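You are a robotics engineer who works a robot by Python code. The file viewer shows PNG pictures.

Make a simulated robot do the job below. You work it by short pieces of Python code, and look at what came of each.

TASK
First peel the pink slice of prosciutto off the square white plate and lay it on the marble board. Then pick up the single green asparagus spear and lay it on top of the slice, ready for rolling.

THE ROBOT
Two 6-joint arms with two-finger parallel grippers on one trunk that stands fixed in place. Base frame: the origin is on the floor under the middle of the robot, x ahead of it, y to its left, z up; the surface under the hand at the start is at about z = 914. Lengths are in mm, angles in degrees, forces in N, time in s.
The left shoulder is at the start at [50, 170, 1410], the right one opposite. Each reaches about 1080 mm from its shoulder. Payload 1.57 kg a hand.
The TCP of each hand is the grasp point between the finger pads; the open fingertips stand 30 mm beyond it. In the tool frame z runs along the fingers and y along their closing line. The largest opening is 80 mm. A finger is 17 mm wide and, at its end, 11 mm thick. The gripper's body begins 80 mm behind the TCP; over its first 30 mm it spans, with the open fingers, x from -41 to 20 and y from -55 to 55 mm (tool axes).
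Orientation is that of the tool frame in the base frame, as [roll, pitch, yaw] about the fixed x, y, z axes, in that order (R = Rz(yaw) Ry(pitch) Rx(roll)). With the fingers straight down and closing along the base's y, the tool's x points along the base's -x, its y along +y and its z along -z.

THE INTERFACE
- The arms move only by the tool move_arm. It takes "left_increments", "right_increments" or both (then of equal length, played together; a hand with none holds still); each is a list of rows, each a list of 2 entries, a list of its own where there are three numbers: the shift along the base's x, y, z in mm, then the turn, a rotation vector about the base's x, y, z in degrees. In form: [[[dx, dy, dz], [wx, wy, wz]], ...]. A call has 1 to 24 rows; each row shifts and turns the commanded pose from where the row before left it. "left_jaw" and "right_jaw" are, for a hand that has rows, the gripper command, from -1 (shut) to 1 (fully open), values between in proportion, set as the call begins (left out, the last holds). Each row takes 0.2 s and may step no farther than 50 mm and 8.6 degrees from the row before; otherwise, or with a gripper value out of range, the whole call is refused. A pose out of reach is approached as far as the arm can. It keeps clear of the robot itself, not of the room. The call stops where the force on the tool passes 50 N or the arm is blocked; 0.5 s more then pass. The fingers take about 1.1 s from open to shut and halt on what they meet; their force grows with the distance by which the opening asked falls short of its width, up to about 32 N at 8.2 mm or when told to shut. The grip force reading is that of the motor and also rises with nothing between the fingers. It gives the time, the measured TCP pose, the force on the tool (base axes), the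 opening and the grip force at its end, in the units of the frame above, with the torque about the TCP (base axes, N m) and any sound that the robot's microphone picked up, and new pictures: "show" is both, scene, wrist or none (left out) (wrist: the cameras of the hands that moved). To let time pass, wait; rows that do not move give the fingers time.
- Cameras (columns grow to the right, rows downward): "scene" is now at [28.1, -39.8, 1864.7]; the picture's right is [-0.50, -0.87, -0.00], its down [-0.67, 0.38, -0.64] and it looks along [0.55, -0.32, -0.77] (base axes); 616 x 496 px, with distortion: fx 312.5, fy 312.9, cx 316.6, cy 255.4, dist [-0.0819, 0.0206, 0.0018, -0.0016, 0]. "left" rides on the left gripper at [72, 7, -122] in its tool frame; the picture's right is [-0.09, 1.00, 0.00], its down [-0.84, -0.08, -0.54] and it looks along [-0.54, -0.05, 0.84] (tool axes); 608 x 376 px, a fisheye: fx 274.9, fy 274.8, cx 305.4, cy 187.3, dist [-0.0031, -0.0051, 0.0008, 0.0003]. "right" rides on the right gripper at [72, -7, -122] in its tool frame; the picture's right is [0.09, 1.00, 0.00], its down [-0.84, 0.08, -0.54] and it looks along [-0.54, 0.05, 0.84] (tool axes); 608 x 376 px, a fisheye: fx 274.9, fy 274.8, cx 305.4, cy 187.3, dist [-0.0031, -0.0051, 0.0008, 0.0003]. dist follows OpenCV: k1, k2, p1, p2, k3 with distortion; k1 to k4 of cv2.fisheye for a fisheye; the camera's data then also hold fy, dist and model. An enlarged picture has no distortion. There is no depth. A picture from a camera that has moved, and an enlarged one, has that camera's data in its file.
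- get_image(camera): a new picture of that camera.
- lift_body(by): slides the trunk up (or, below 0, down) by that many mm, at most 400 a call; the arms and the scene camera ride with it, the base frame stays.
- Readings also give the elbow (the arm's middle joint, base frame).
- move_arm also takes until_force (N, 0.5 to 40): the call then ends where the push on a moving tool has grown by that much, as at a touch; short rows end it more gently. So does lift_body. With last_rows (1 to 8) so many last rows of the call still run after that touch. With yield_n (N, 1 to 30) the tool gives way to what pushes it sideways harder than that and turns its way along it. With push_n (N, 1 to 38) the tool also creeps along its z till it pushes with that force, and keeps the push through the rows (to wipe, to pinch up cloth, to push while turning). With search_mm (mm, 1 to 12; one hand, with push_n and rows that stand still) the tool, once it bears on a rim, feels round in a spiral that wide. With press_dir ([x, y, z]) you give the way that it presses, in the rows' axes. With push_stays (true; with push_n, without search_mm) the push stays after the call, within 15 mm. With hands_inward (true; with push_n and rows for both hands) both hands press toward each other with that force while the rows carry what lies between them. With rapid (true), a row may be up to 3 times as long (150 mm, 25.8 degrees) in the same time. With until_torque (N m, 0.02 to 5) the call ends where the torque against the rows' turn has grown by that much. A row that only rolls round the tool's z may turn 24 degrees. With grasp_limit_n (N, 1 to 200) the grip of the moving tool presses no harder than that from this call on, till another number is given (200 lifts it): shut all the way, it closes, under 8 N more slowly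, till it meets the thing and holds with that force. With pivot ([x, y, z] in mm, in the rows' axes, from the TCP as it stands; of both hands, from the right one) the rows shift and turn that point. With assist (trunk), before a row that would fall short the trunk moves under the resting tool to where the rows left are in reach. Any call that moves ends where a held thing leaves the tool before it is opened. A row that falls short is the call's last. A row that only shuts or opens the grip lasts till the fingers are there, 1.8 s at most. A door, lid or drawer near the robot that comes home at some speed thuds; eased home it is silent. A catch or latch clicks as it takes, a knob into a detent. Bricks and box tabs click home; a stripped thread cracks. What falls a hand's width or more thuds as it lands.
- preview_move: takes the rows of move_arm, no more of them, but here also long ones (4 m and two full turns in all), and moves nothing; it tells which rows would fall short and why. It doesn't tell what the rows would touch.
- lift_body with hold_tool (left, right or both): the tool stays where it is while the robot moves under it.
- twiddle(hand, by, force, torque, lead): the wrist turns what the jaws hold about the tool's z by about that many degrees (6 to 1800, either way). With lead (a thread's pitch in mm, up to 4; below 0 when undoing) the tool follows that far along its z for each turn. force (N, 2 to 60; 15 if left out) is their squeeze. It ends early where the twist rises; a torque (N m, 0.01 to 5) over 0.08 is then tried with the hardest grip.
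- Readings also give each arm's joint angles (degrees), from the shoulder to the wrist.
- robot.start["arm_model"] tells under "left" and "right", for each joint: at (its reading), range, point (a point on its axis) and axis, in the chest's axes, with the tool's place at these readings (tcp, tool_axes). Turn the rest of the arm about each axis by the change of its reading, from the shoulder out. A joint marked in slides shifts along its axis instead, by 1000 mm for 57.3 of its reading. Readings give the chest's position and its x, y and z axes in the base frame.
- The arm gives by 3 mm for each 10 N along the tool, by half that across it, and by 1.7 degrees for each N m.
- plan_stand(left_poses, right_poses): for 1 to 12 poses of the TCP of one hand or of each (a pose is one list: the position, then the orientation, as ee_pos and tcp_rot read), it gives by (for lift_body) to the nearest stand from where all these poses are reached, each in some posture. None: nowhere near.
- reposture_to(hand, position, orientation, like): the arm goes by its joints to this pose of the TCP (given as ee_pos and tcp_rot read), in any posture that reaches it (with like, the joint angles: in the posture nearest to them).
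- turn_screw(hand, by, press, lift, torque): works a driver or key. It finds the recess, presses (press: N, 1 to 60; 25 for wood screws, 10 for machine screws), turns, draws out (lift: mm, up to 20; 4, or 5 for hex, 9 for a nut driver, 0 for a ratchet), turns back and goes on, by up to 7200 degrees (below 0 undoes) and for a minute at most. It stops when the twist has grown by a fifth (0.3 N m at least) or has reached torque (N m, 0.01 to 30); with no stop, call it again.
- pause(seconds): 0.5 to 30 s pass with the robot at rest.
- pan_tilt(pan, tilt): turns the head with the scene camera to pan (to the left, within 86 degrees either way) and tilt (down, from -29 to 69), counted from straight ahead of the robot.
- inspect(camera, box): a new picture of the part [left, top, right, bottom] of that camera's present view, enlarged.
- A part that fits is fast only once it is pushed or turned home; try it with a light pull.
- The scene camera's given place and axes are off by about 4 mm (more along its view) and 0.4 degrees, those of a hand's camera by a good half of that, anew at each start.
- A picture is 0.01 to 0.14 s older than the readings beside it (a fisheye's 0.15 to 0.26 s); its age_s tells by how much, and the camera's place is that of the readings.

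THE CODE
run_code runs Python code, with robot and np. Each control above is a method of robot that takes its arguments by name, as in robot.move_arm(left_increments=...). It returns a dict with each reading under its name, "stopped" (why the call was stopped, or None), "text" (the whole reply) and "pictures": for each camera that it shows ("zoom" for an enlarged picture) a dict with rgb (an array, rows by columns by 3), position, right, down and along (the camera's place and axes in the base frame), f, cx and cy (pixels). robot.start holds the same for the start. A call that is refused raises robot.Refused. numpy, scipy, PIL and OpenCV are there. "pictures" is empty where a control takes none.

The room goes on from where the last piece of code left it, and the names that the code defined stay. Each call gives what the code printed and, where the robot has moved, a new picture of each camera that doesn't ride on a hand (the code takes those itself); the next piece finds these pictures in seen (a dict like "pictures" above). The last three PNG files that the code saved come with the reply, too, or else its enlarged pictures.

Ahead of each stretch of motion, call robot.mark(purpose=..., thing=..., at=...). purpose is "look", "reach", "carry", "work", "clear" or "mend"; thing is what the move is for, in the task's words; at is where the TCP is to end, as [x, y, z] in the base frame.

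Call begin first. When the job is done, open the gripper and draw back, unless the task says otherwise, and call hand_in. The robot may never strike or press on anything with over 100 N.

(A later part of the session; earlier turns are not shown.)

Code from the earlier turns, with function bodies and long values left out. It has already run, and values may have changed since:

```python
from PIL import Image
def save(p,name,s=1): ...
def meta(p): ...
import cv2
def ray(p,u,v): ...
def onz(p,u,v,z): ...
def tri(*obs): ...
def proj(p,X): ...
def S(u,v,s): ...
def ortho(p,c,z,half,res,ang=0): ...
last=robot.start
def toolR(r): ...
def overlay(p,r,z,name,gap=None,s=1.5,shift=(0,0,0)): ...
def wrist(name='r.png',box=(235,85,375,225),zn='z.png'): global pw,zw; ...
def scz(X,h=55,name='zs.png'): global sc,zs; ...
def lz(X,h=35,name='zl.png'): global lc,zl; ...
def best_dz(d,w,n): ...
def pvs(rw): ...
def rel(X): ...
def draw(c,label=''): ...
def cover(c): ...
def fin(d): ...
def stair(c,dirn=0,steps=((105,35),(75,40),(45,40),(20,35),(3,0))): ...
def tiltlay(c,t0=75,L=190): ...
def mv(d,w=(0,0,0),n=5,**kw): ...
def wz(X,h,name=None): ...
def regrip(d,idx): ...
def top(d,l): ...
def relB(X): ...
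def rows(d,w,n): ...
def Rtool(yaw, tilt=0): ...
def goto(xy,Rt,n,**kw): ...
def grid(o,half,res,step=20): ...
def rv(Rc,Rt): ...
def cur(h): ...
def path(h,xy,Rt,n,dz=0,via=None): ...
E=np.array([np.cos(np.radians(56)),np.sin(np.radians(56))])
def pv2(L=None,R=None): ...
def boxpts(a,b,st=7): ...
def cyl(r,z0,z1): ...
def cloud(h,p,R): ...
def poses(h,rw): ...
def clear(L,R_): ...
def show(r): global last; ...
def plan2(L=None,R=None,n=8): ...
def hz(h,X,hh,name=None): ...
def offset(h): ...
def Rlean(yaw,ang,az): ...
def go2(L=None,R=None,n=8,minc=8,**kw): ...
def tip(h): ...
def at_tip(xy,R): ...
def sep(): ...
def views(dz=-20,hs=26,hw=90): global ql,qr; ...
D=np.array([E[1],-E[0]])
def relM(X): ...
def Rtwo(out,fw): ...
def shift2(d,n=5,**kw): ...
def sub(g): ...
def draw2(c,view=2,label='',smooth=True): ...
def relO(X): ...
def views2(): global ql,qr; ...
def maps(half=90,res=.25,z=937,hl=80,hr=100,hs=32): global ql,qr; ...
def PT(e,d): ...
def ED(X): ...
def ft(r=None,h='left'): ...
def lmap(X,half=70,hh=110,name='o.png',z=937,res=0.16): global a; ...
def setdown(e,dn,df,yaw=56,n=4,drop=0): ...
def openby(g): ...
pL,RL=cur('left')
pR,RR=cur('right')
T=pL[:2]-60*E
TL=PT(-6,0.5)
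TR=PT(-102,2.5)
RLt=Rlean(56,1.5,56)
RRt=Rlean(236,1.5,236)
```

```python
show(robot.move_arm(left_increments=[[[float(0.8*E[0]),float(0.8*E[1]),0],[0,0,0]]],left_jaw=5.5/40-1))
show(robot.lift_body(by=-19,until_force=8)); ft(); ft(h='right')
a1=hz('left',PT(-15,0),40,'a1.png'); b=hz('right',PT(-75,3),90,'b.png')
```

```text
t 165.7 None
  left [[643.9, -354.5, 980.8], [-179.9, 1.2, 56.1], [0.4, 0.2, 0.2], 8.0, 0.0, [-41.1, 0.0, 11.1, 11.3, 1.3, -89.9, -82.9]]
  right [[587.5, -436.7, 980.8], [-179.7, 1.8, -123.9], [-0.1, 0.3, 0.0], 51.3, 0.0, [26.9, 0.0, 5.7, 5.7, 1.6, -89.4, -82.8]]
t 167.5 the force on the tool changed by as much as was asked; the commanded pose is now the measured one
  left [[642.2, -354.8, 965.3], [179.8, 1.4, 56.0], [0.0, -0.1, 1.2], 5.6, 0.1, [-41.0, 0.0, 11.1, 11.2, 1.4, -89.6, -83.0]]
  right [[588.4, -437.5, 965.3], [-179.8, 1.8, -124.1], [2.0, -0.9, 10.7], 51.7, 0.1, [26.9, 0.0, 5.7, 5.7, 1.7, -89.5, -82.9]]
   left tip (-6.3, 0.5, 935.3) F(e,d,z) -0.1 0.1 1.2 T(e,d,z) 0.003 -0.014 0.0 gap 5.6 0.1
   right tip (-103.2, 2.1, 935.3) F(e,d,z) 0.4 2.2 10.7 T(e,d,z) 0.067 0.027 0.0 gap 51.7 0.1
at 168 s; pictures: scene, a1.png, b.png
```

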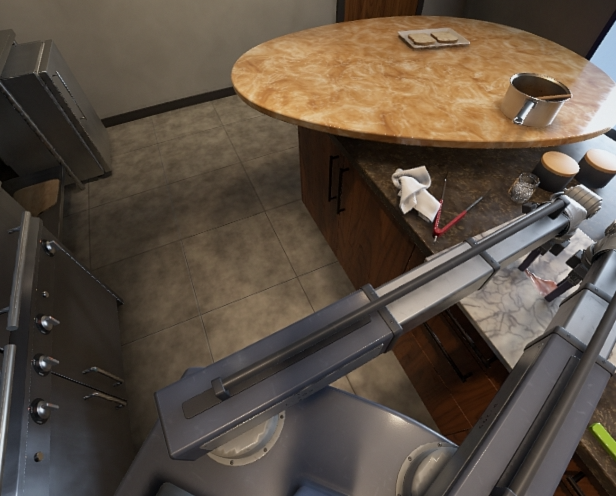

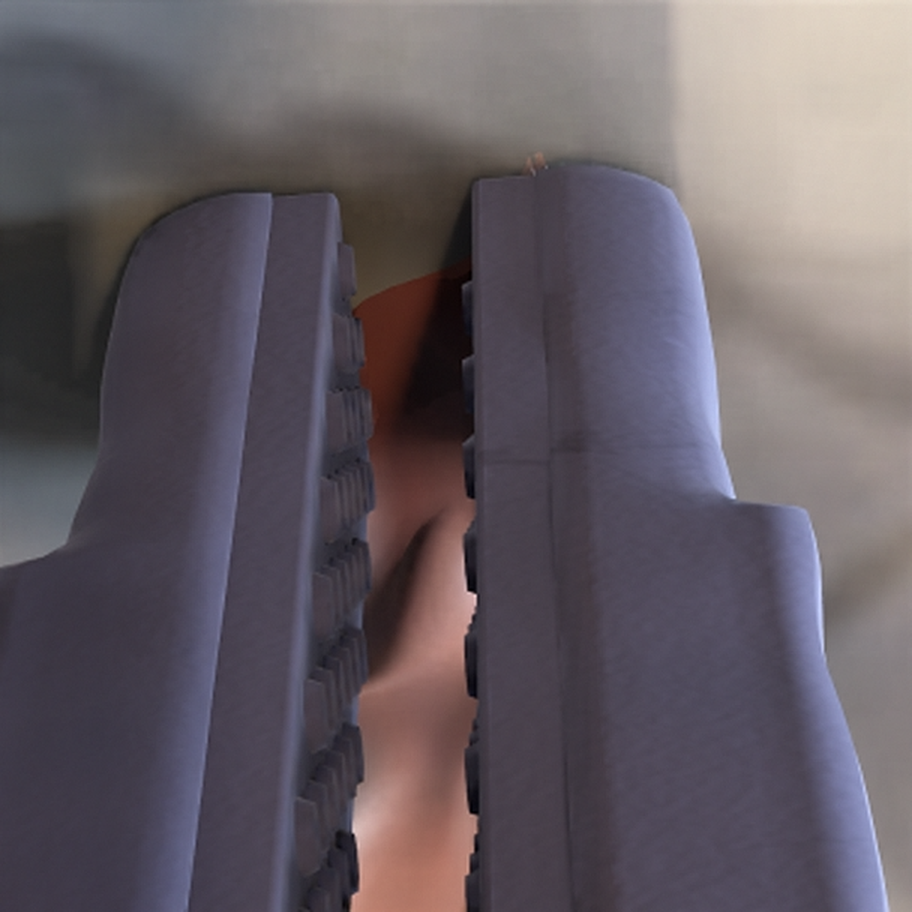

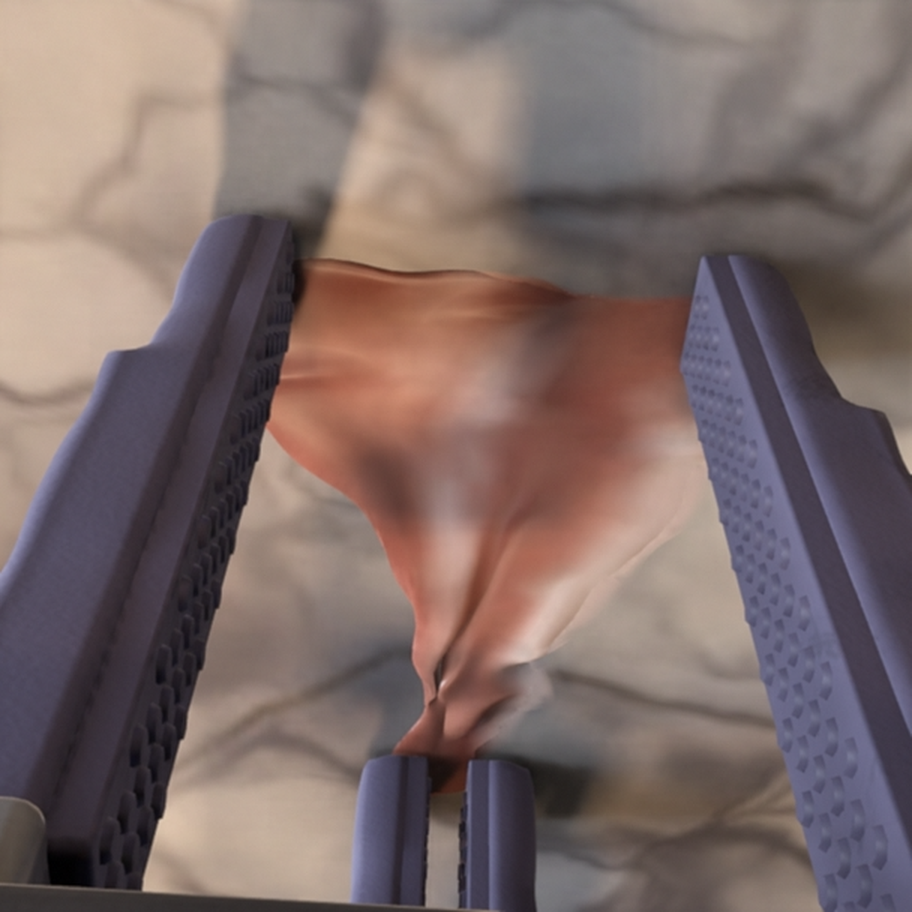

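```python
show(robot.lift_body(by=-2.5,until_force=9)); ft(); ft(h='right')
if last['left_wrist_force'][2]>5:
    pL,RL=cur('left'); T=pL[:2]+14*E
    robot.mark(purpose='mend',thing='pink slice of prosciutto',at=[float(T[0]),float(T[1]),965])
    go2(L=(T,Rlean(56,0.5,56)),n=4,left_jaw=24/40-1); ft(); ft(h='right')
a1=hz('left',PT(-25,0),70,'a1.png'); b=hz('right',PT(-60,3),95,'b.png')
```

```text
t 168.4 the force on the tool changed by as much as was asked; the commanded pose is now the measured one
  left [[641.8, -354.4, 965.3], [179.7, 1.4, 56.0], [-0.8, -0.7, 1.8], 5.6, 0.1, [-41.0, 0.0, 11.1, 11.2, 1.4, -89.6, -83.0]]
  right [[588.6, -437.6, 965.3], [-179.8, 1.8, -123.9], [-0.7, -0.2, 10.6], 51.7, 0.0, [26.9, 0.0, 5.7, 5.7, 1.7, -89.6, -82.9]]
   left tip (-6.2, -0.0, 935.3) F(e,d,z) -1.0 -0.3 1.8 T(e,d,z) -0.025 0.017 0.0 gap 5.6 0.1
   right tip (-103.2, 2.3, 935.3) F(e,d,z) -0.6 -0.5 10.6 T(e,d,z) 0.075 -0.014 -0.03 gap 51.7 0.0
at 168 s; pictures: scene, a1.png, b.png
```

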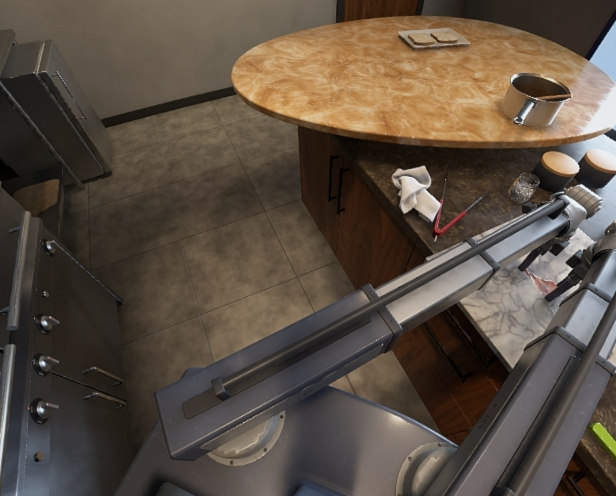

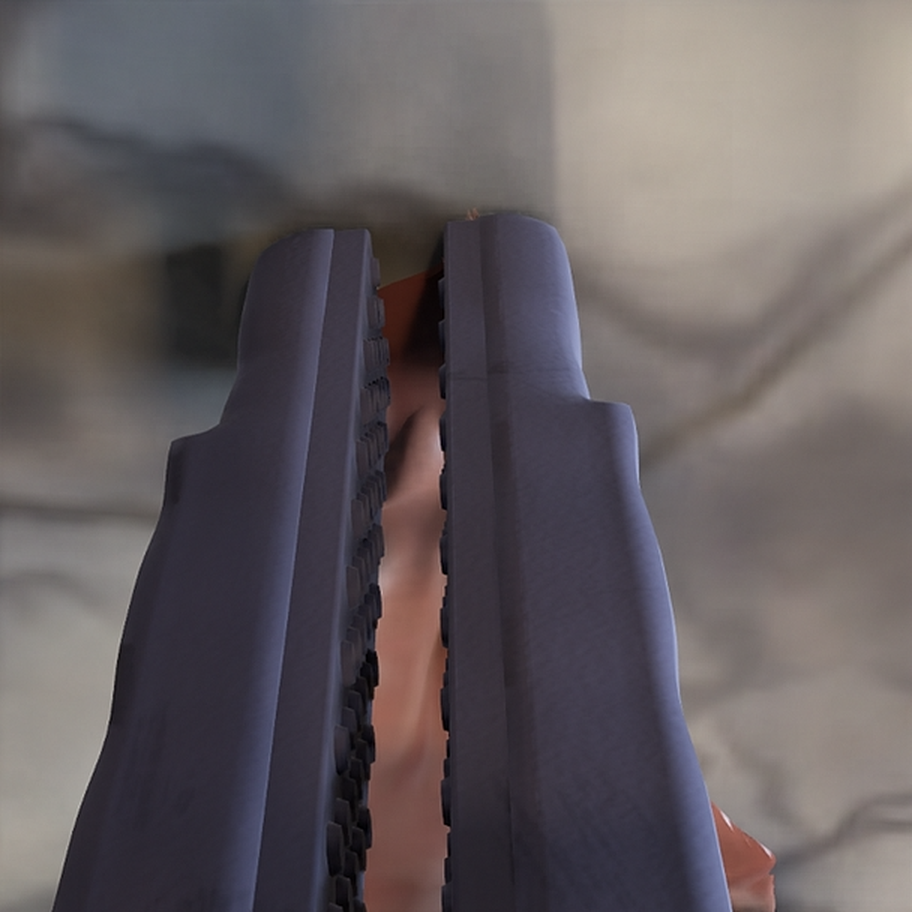

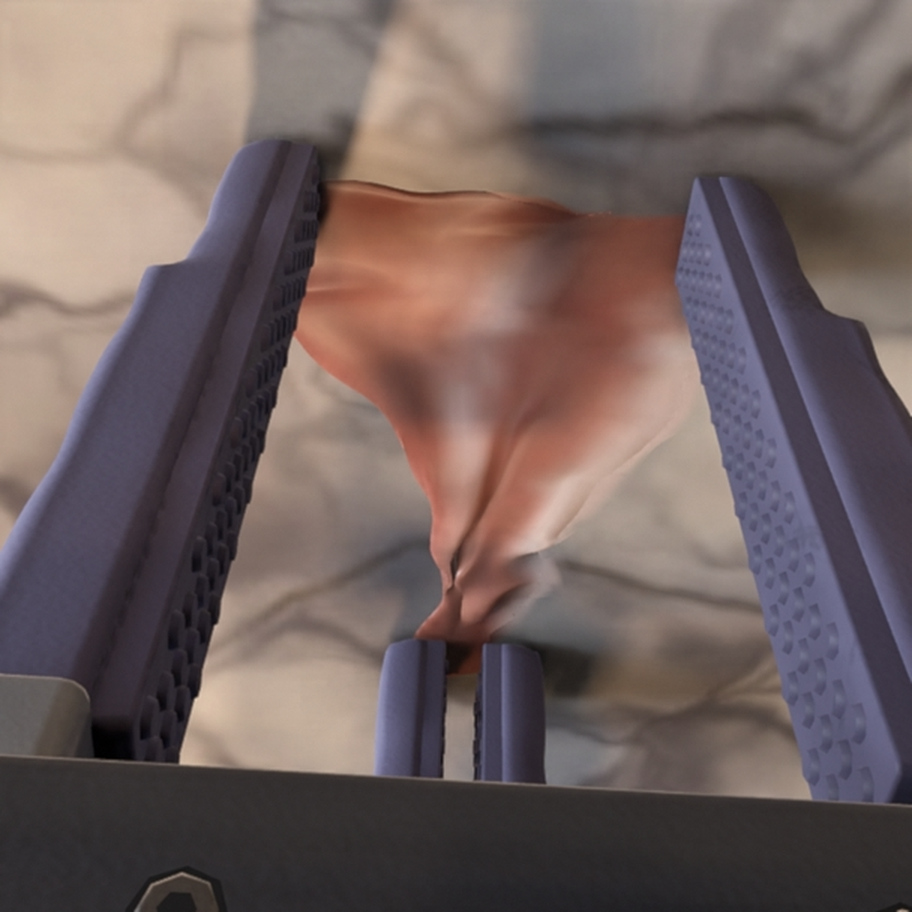

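```python
show(robot.lift_body(by=-1.5)); ft(); ft(h='right')
if last['left_wrist_force'][2]>3.5:
    pL,RL=cur('left'); T=pL[:2]+14*E
    robot.mark(purpose='mend',thing='pink slice of prosciutto',at=[float(T[0]),float(T[1]),965])
    go2(L=(T,Rlean(56,0.5,56)),n=4,left_jaw=24/40-1); ft(); ft(h='right')
a1=hz('left',PT(-25,0),70,'a1.png'); b=hz('right',PT(-60,3),95,'b.png')
```

```text
t 169.2 None
  left [[642.3, -354.3, 965.9], [179.5, 1.4, 56.0], [1.8, -1.9, 11.8], 5.8, 0.4, [-41.0, 0.0, 11.1, 11.2, 1.4, -89.4, -83.0]]
  right [[588.4, -437.5, 965.2], [-179.8, 1.8, -123.9], [3.4, -0.8, 30.6], 51.4, 0.0, [27.0, 0.0, 5.7, 5.7, 1.8, -89.7, -82.9]]
   left tip (-5.8, 0.4, 935.9) F(e,d,z) -0.6 2.6 11.8 T(e,d,z) -0.114 -0.044 -0.05 gap 5.8 0.4
   right tip (-103.2, 2.1, 935.2) F(e,d,z) 1.2 3.3 30.6 T(e,d,z) 0.211 0.027 -0.01 gap 51.4 0.0
ok clear [19, 23, 27, 28]
t 170.4 None
  left [[649.0, -341.6, 964.7], [179.8, 1.1, 55.8], [-1.1, -1.2, 13.3], 23.7, 0.0, [-40.2, 0.0, 11.0, 11.2, 1.1, -89.8, -84.0]]
  right [[588.3, -437.5, 965.1], [-179.8, 1.8, -124.1], [5.3, -1.3, 32.0], 51.2, 0.0, [27.0, 0.0, 5.7, 5.7, 1.9, -89.7, -82.9]]
   left tip (8.6, -1.3, 934.7) F(e,d,z) -1.6 -0.2 13.3 T(e,d,z) -0.103 -0.099 -0.04 gap 23.7 0.0
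   right tip (-103.3, 2.0, 935.1) F(e,d,z) 1.9 5.1 32.0 T(e,d,z) 0.192 0.052 -0.04 gap 51.2 0.0
at 170 s; pictures: scene, a1.png, b.png
```

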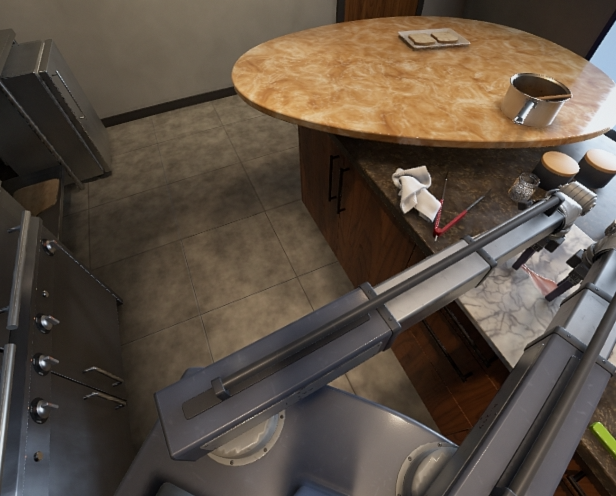

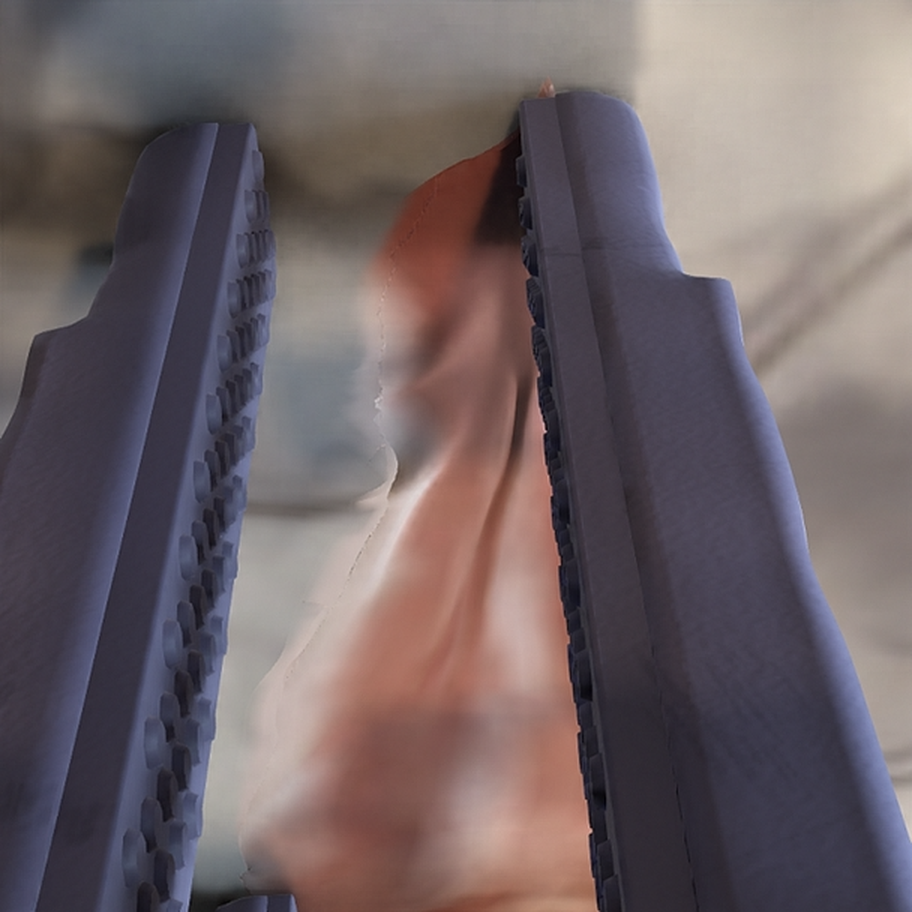

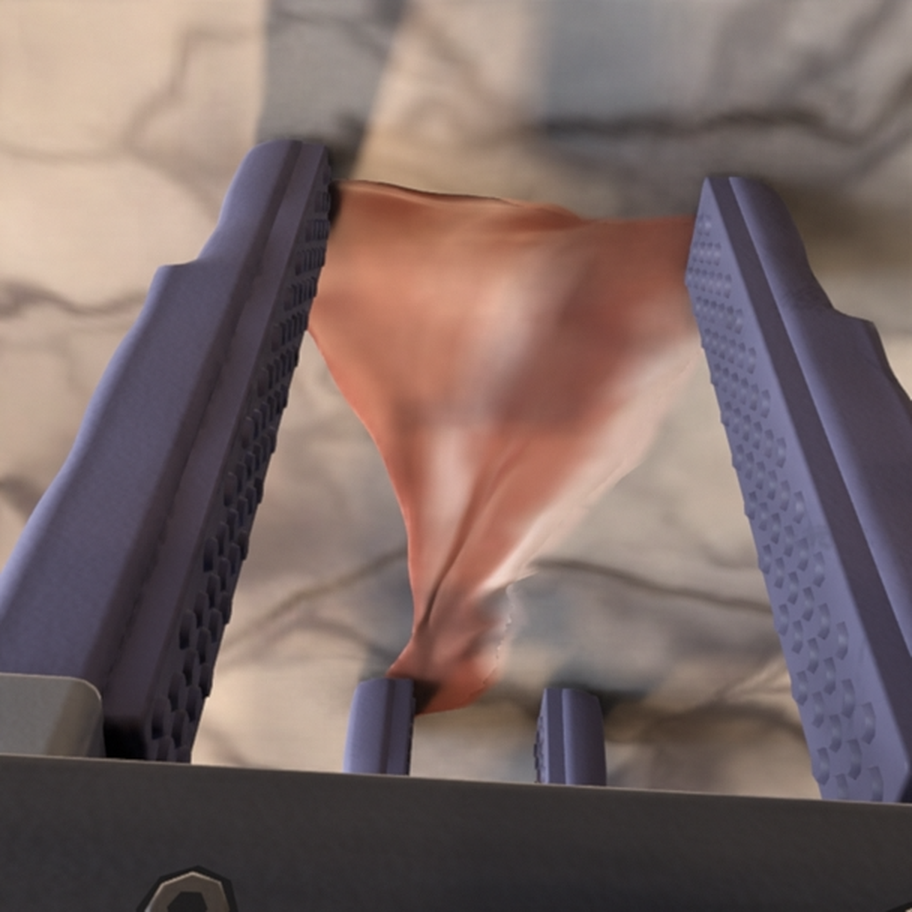

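```python
show(robot.lift_body(by=0.7)); ft(); ft(h='right')
pL,RL=cur('left'); T=pL[:2]+15*E
robot.mark(purpose='mend',thing='pink slice of prosciutto',at=[float(T[0]),float(T[1]),965])
go2(L=(T,Rtool(56)),n=4); ft(); ft(h='right')
a1=hz('left',PT(-15,0),70,'a1.png'); b=hz('right',PT(-60,3),95,'b.png')
```

```text
t 170.9 None
  left [[649.7, -342.1, 965.0], [179.8, 1.0, 56.0], [-1.6, -0.8, 9.6], 23.6, 0.1, [-40.2, 0.0, 11.0, 11.2, 1.0, -89.9, -84.0]]
  right [[588.4, -437.6, 965.2], [-179.8, 1.8, -124.1], [2.5, -0.5, 22.8], 51.4, 0.0, [27.0, 0.0, 5.7, 5.7, 1.8, -89.7, -82.9]]
   left tip (8.7, -0.4, 935.0) F(e,d,z) -1.6 -0.9 9.6 T(e,d,z) -0.086 -0.074 -0.03 gap 23.6 0.1
   right tip (-103.3, 2.2, 935.2) F(e,d,z) 1.0 2.4 22.8 T(e,d,z) 0.108 0.035 -0.03 gap 51.4 0.0
ok clear [32, 36, 40, 42]
t 172.0 None
  left [[656.5, -331.6, 965.8], [-179.9, -0.3, 55.7], [-1.5, -3.2, 13.4], 23.9, 0.5, [-39.6, 0.0, 11.0, 11.2, -0.2, -90.2, -84.8]]
  right [[588.3, -437.6, 965.3], [-179.8, 1.8, -124.1], [2.8, -0.9, 16.8], 51.4, 0.1, [27.0, 0.0, 5.7, 5.7, 1.8, -89.6, -82.9]]
   left tip (21.8, -0.8, 935.8) F(e,d,z) -3.5 0.5 13.4 T(e,d,z) -0.164 -0.154 -0.03 gap 23.9 0.5
   right tip (-103.4, 2.1, 935.3) F(e,d,z) 0.8 2.8 16.8 T(e,d,z) 0.15 0.008 -0.04 gap 51.4 0.1
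at 172 s; pictures: scene, a1.png, b.png
```

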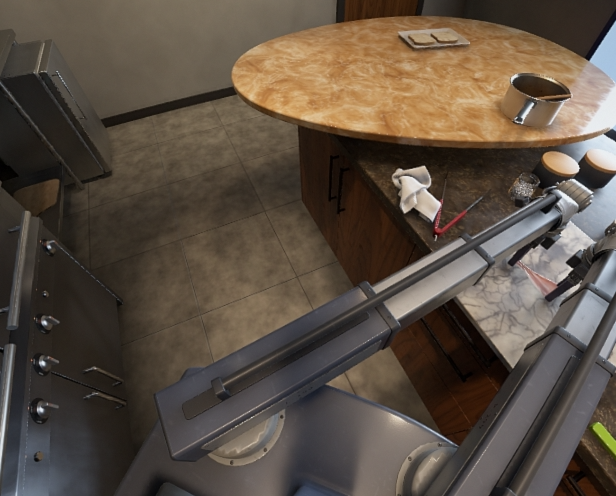

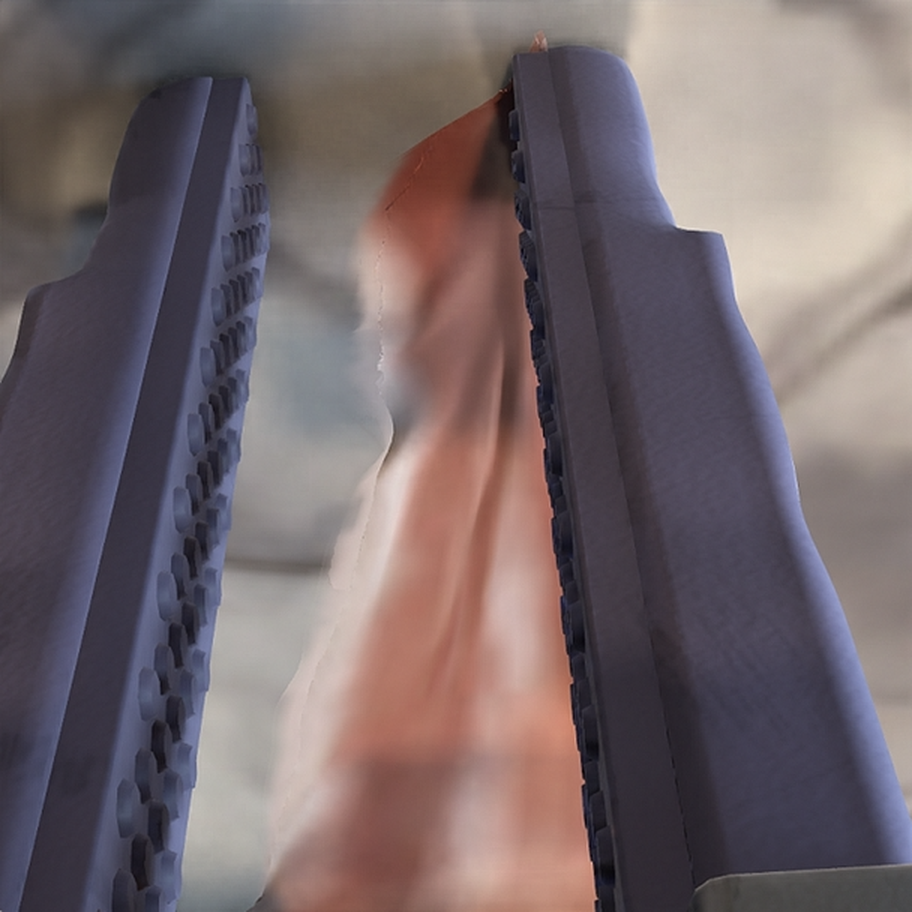

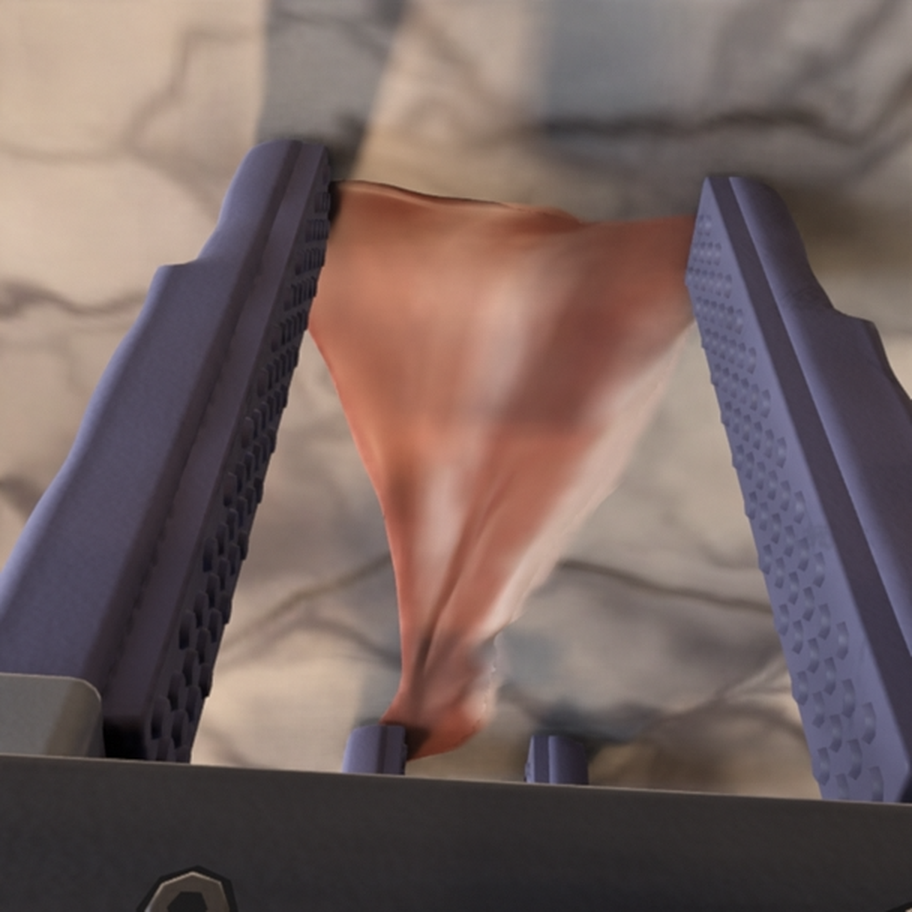

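```python
show(robot.lift_body(by=9)); ft(); ft(h='right')
lmap(PT(-35,3),80,120,res=0.17); b=hz('right',PT(-60,3),95,'b.png'); b2=hz('right',PT(5,5),30,'b2.png')
```

```text
t 172.9 None
  left [[659.2, -330.8, 972.2], [-179.5, -0.6, 55.8], [0.5, 0.1, 0.2], 23.9, 0.0, [-39.5, 0.0, 11.1, 11.2, -0.5, -90.5, -84.7]]
  right [[588.1, -436.8, 973.5], [-179.6, 1.7, -124.1], [1.4, -0.8, 0.0], 51.6, 0.0, [26.9, 0.0, 5.7, 5.7, 1.6, -89.4, -82.9]]
   left tip (24.2, 0.8, 942.2) F(e,d,z) 0.4 0.4 0.2 T(e,d,z) 0.014 0.003 0.05 gap 23.9 0.0
   right tip (-102.9, 1.6, 943.5) F(e,d,z) 0.1 1.6 0.0 T(e,d,z) -0.019 -0.011 -0.02 gap 51.6 0.0
at 173 s; pictures: scene, o.png, b.png, b2.png
```

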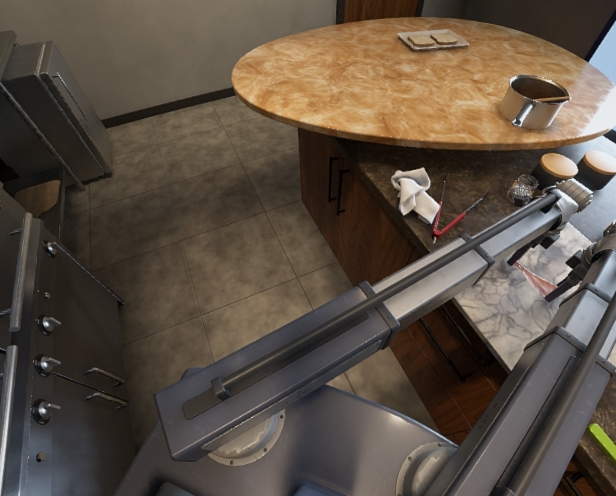

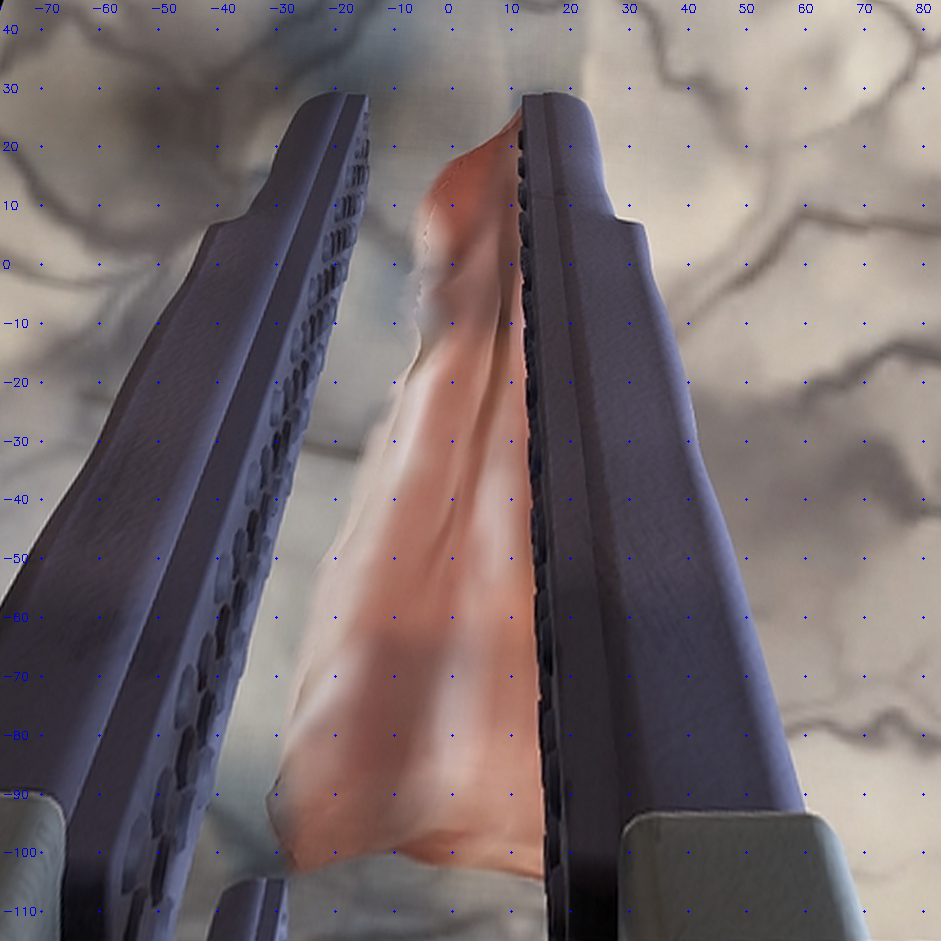

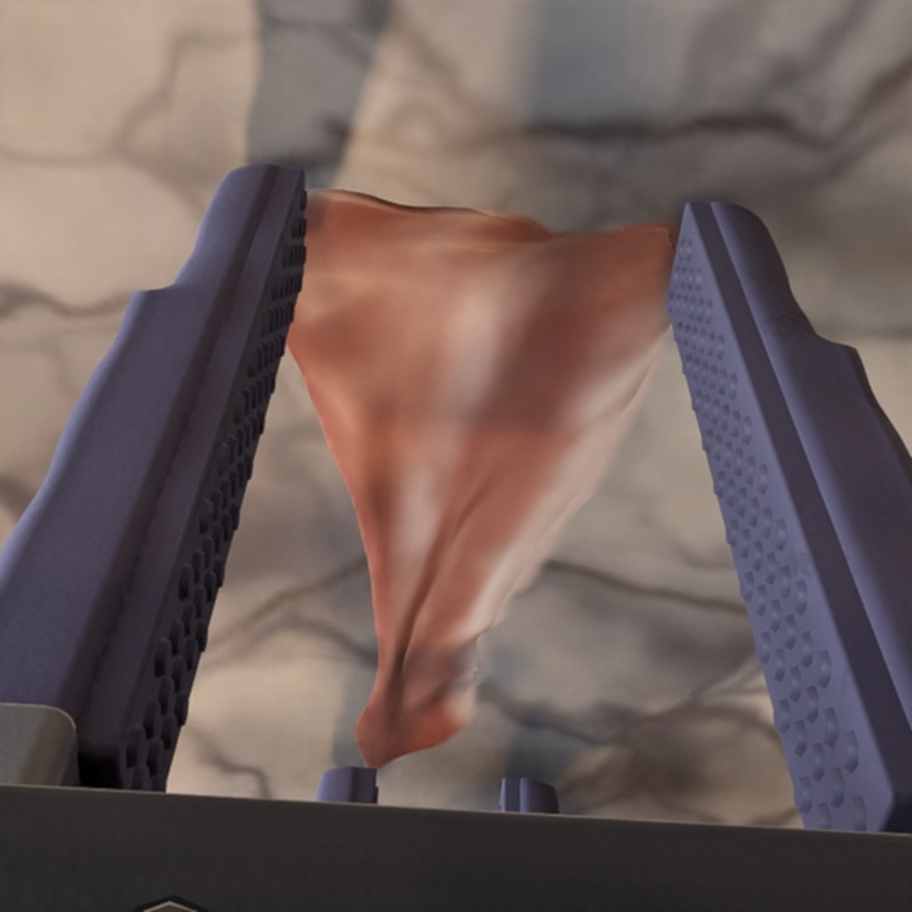

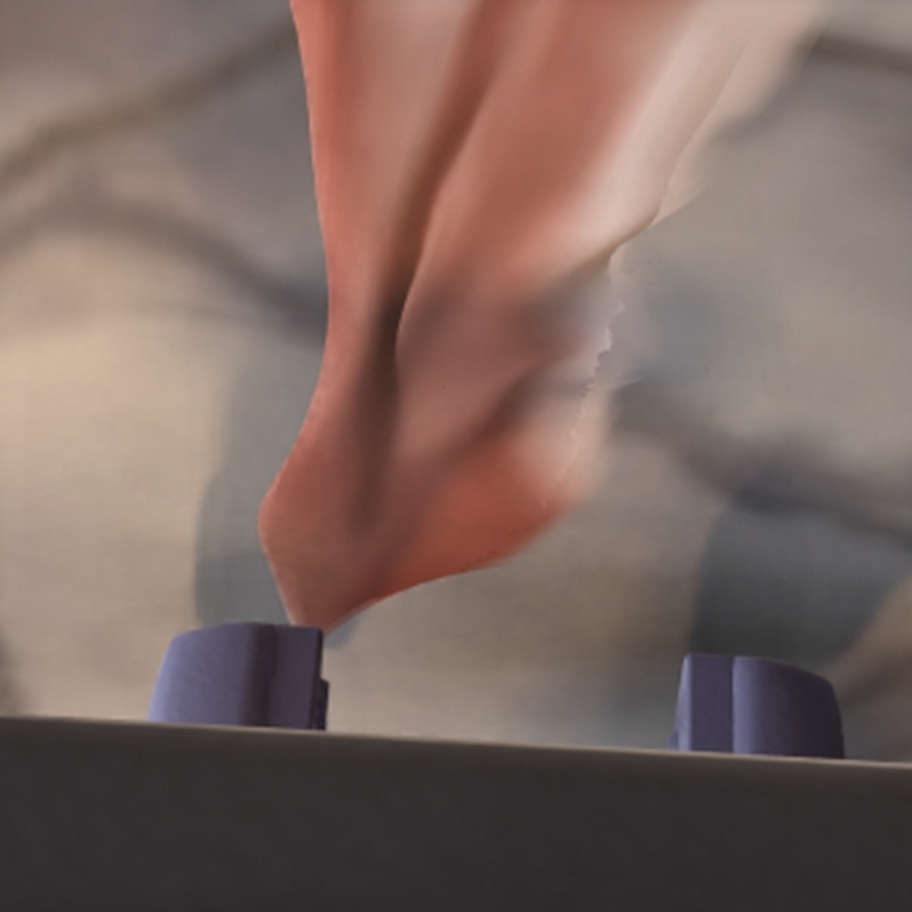

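```python
T=PT(12,9)
robot.mark(purpose='mend',thing='pink slice of prosciutto',at=[float(T[0]),float(T[1]),965.5])
go2(L=(T[:2],Rtool(56)),R=at_tip(PT(-102,2),Rlean(236,0.5,236)),n=4,left_jaw=10.5/40-1)
show(robot.lift_body(by=-11,until_force=9)); ft(); ft(h='right')
a1=hz('left',PT(5,5),40,'a1.png'); b2=hz('right',PT(5,5),30,'b2.png')
```

```text
ok clear [36, 31, 25, 23]
t 174.1 None
  left [[659.1, -345.5, 972.5], [179.9, 0.1, 56.0], [-0.1, 0.0, -0.2], 11.6, 0.1, [-40.1, 0.0, 11.2, 11.4, 0.2, -89.8, -83.8]]
  right [[590.1, -436.4, 973.4], [180.0, 0.7, -124.0], [0.0, -0.5, 0.0], 51.6, 0.1, [26.4, 0.0, 5.7, 5.7, 0.7, -89.8, -82.4]]
t 175.5 the force on the tool changed by as much as was asked; the commanded pose is now the measured one
  left [[658.5, -344.7, 966.0], [-179.9, 0.2, 56.2], [-0.8, -0.1, 1.3], 7.8, 0.1, [-40.1, 0.0, 11.3, 11.5, 0.2, -90.1, -83.7]]
  right [[590.5, -436.2, 966.6], [-179.9, 0.8, -124.0], [1.1, -1.1, 8.8], 51.6, 0.0, [26.5, 0.0, 5.7, 5.7, 0.7, -89.8, -82.4]]
   left tip (11.8, 8.2, 936.0) F(e,d,z) -0.5 -0.6 1.3 T(e,d,z) 0.011 0.017 -0.02 gap 7.8 0.1
   right tip (-101.5, 3.1, 936.6) F(e,d,z) -0.3 1.5 8.8 T(e,d,z) -0.019 0.025 0.01 gap 51.6 0.0
at 176 s; pictures: scene, a1.png, b2.png
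```

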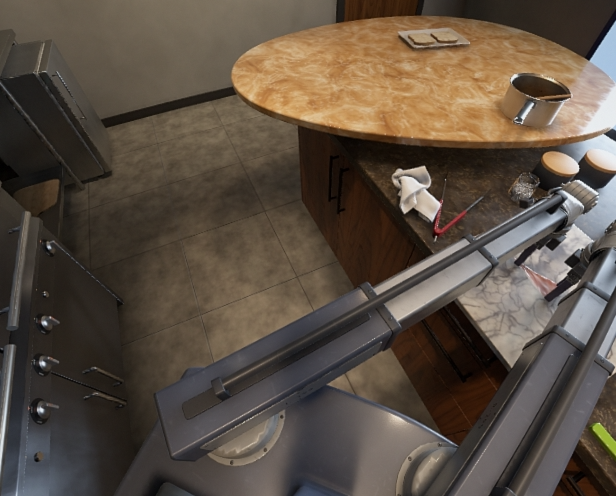

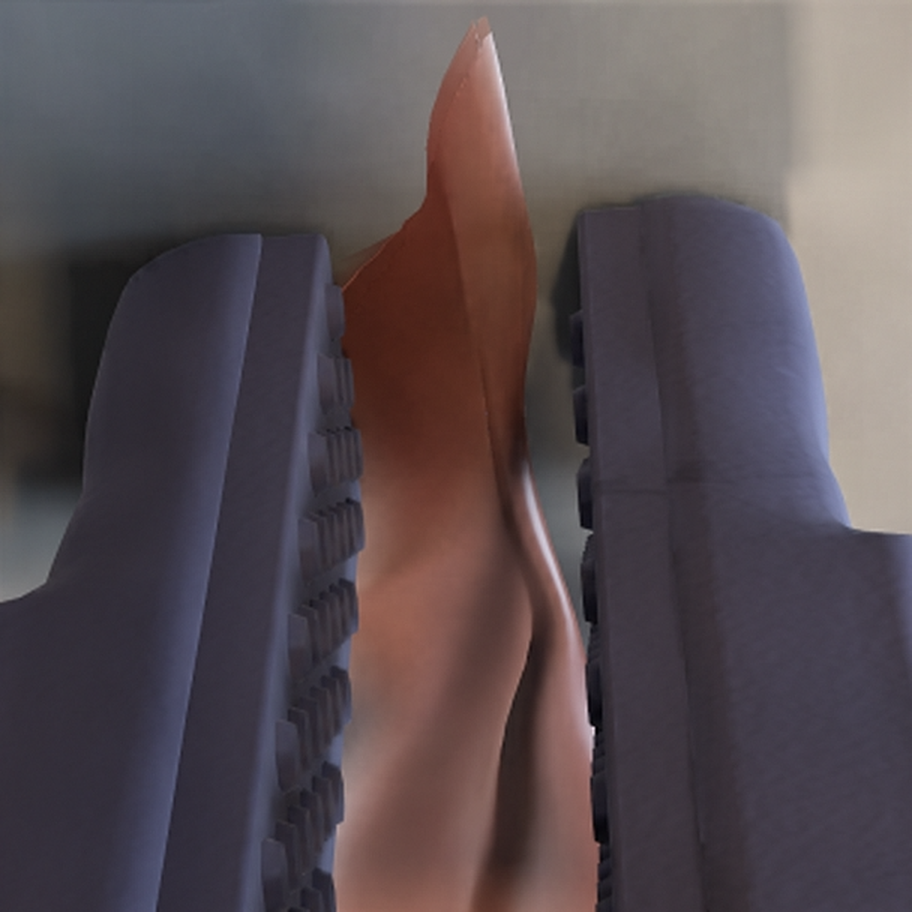

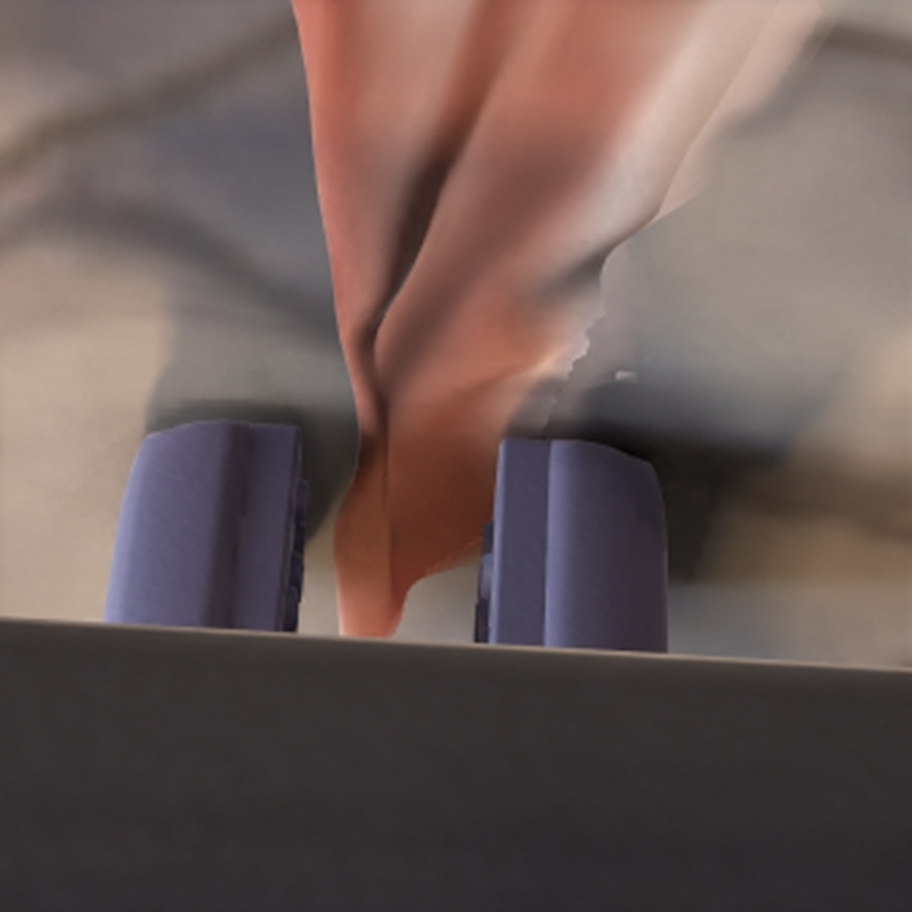

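```python
show(robot.lift_body(by=-0.9)); ft(); ft(h='right')
openby(24)
a1=hz('left',PT(5,5),50,'a1.png'); b2=hz('right',PT(0,5),35,'b2.png')
```

```text
t 176.3 None
  left [[658.3, -345.1, 965.9], [-179.9, 0.2, 56.2], [0.4, 0.3, 3.5], 10.8, 0.1, [-40.2, 0.0, 11.3, 11.5, 0.1, -90.1, -83.7]]
  right [[590.5, -436.1, 966.4], [-179.8, 0.8, -124.0], [2.3, -1.7, 19.7], 51.6, 0.1, [26.5, 0.0, 5.7, 5.7, 0.7, -89.8, -82.4]]
   left tip (11.4, 8.2, 935.9) F(e,d,z) 0.5 0.2 3.5 T(e,d,z) 0.022 -0.003 -0.01 gap 10.8 0.1
   right tip (-101.4, 3.1, 936.4) F(e,d,z) -0.1 2.9 19.7 T(e,d,z) -0.03 0.008 0.02 gap 51.6 0.1
t 177.3 None
  left [[658.3, -344.4, 965.9], [-179.9, 0.2, 56.2], [0.4, 0.2, 3.9], 23.5, 0.1, [-40.1, 0.0, 11.3, 11.5, 0.1, -90.1, -83.7]]
  right [[590.4, -436.1, 966.4], [-179.8, 0.8, -124.0], [3.1, -2.8, 22.1], 51.4, 0.2, [26.5, 0.0, 5.7, 5.7, 0.7, -89.8, -82.4]]
   left tip (12.0, 7.8, 935.9) F(e,d,z) 0.4 0.2 3.9 T(e,d,z) 0.039 -0.014 0.01 gap 23.5 0.1
at 177 s; pictures: scene, a1.png, b2.png
```

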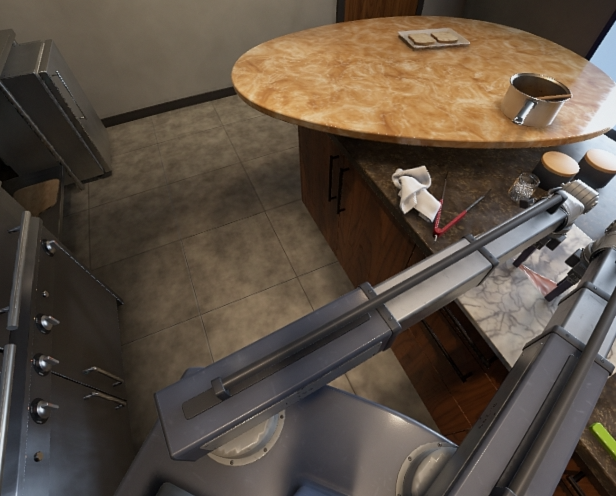

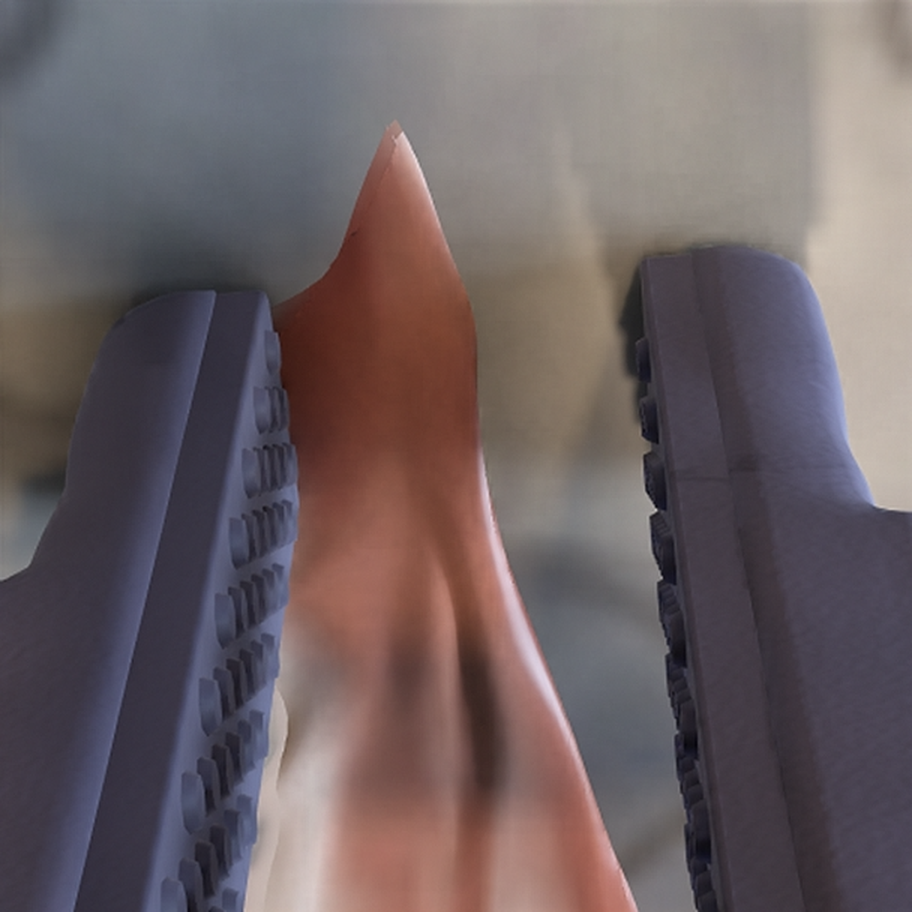

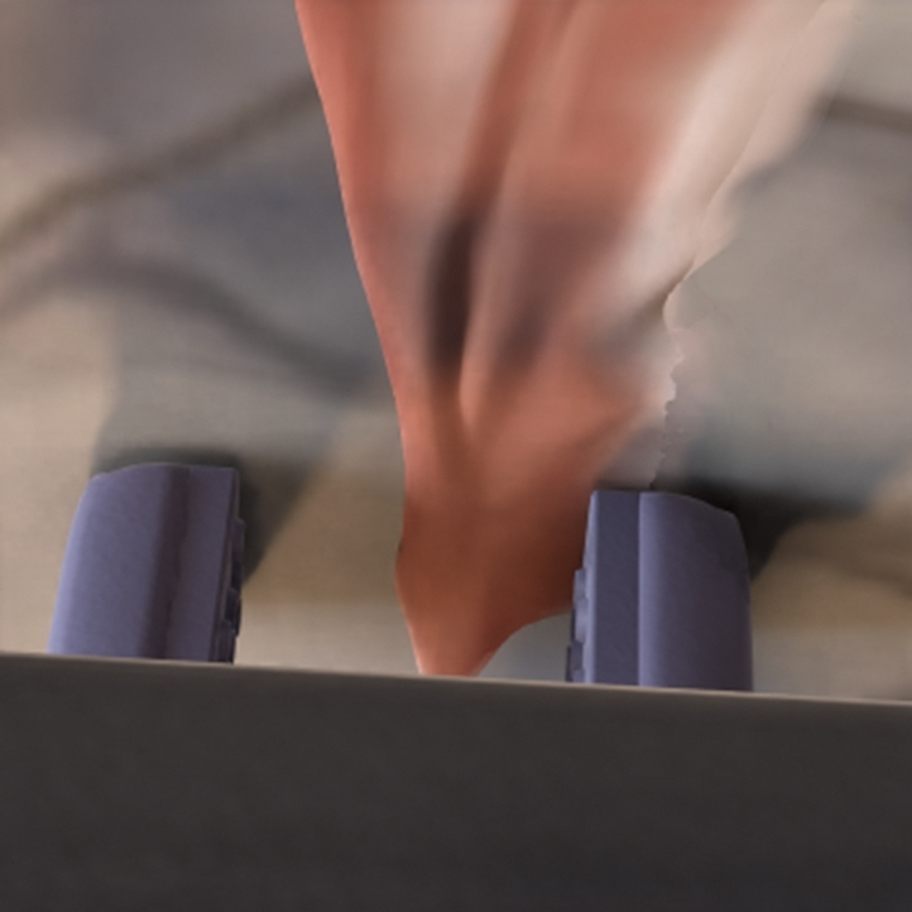

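```python
show(robot.lift_body(by=11)); ft(); ft(h='right')
lmap(PT(-10,3),50,80,res=0.11)
def rmap(X,half=70,hh=110,name='or.png',z=937,res=0.16):
    global b
    b=hz('right',X,hh)
    o=ortho(b,X,z,half,res,56).copy(); n=o.shape[0]; e0,d0,_=ED(X)
    for e in range(-240,140,10):
        for d in range(-100,110,10):
            u=int(n/2+(d-d0)/res); v=int(n/2-(e-e0)/res)
            cv2.circle(o,(u,v),1,(0,0,255),-1)
        cv2.putText(o,str(e),(2,int(n/2-(e-e0)/res)+4),0,.4,(0,0,220))
    for d in range(-100,110,10): cv2.putText(o,str(d),(int(n/2+(d-d0)/res)-8,12),0,.4,(0,0,220))
    Image.fromarray(o).save(name)
rmap(PT(-40,3),80,100,res=0.17)
```

```text
t 178.0 None
  left [[659.5, -345.1, 975.2], [-179.8, 0.1, 56.2], [-0.5, 0.4, 1.0], 23.8, 0.1, [-40.2, 0.0, 11.3, 11.5, 0.1, -90.1, -83.7]]
  right [[590.5, -436.8, 976.9], [-180.0, 0.8, -124.0], [0.9, -0.2, 0.0], 51.6, 0.0, [26.5, 0.0, 5.7, 5.7, 0.7, -89.8, -82.4]]
   left tip (12.1, 9.2, 945.2) F(e,d,z) 0.1 -0.6 1.0 T(e,d,z) -0.008 0.006 0.01 gap 23.8 0.1
   right tip (-102.0, 3.4, 946.9) F(e,d,z) 0.3 0.9 0.0 T(e,d,z) -0.017 -0.025 -0.02 gap 51.6 0.0
at 178 s; pictures: scene, o.png, or.png
```

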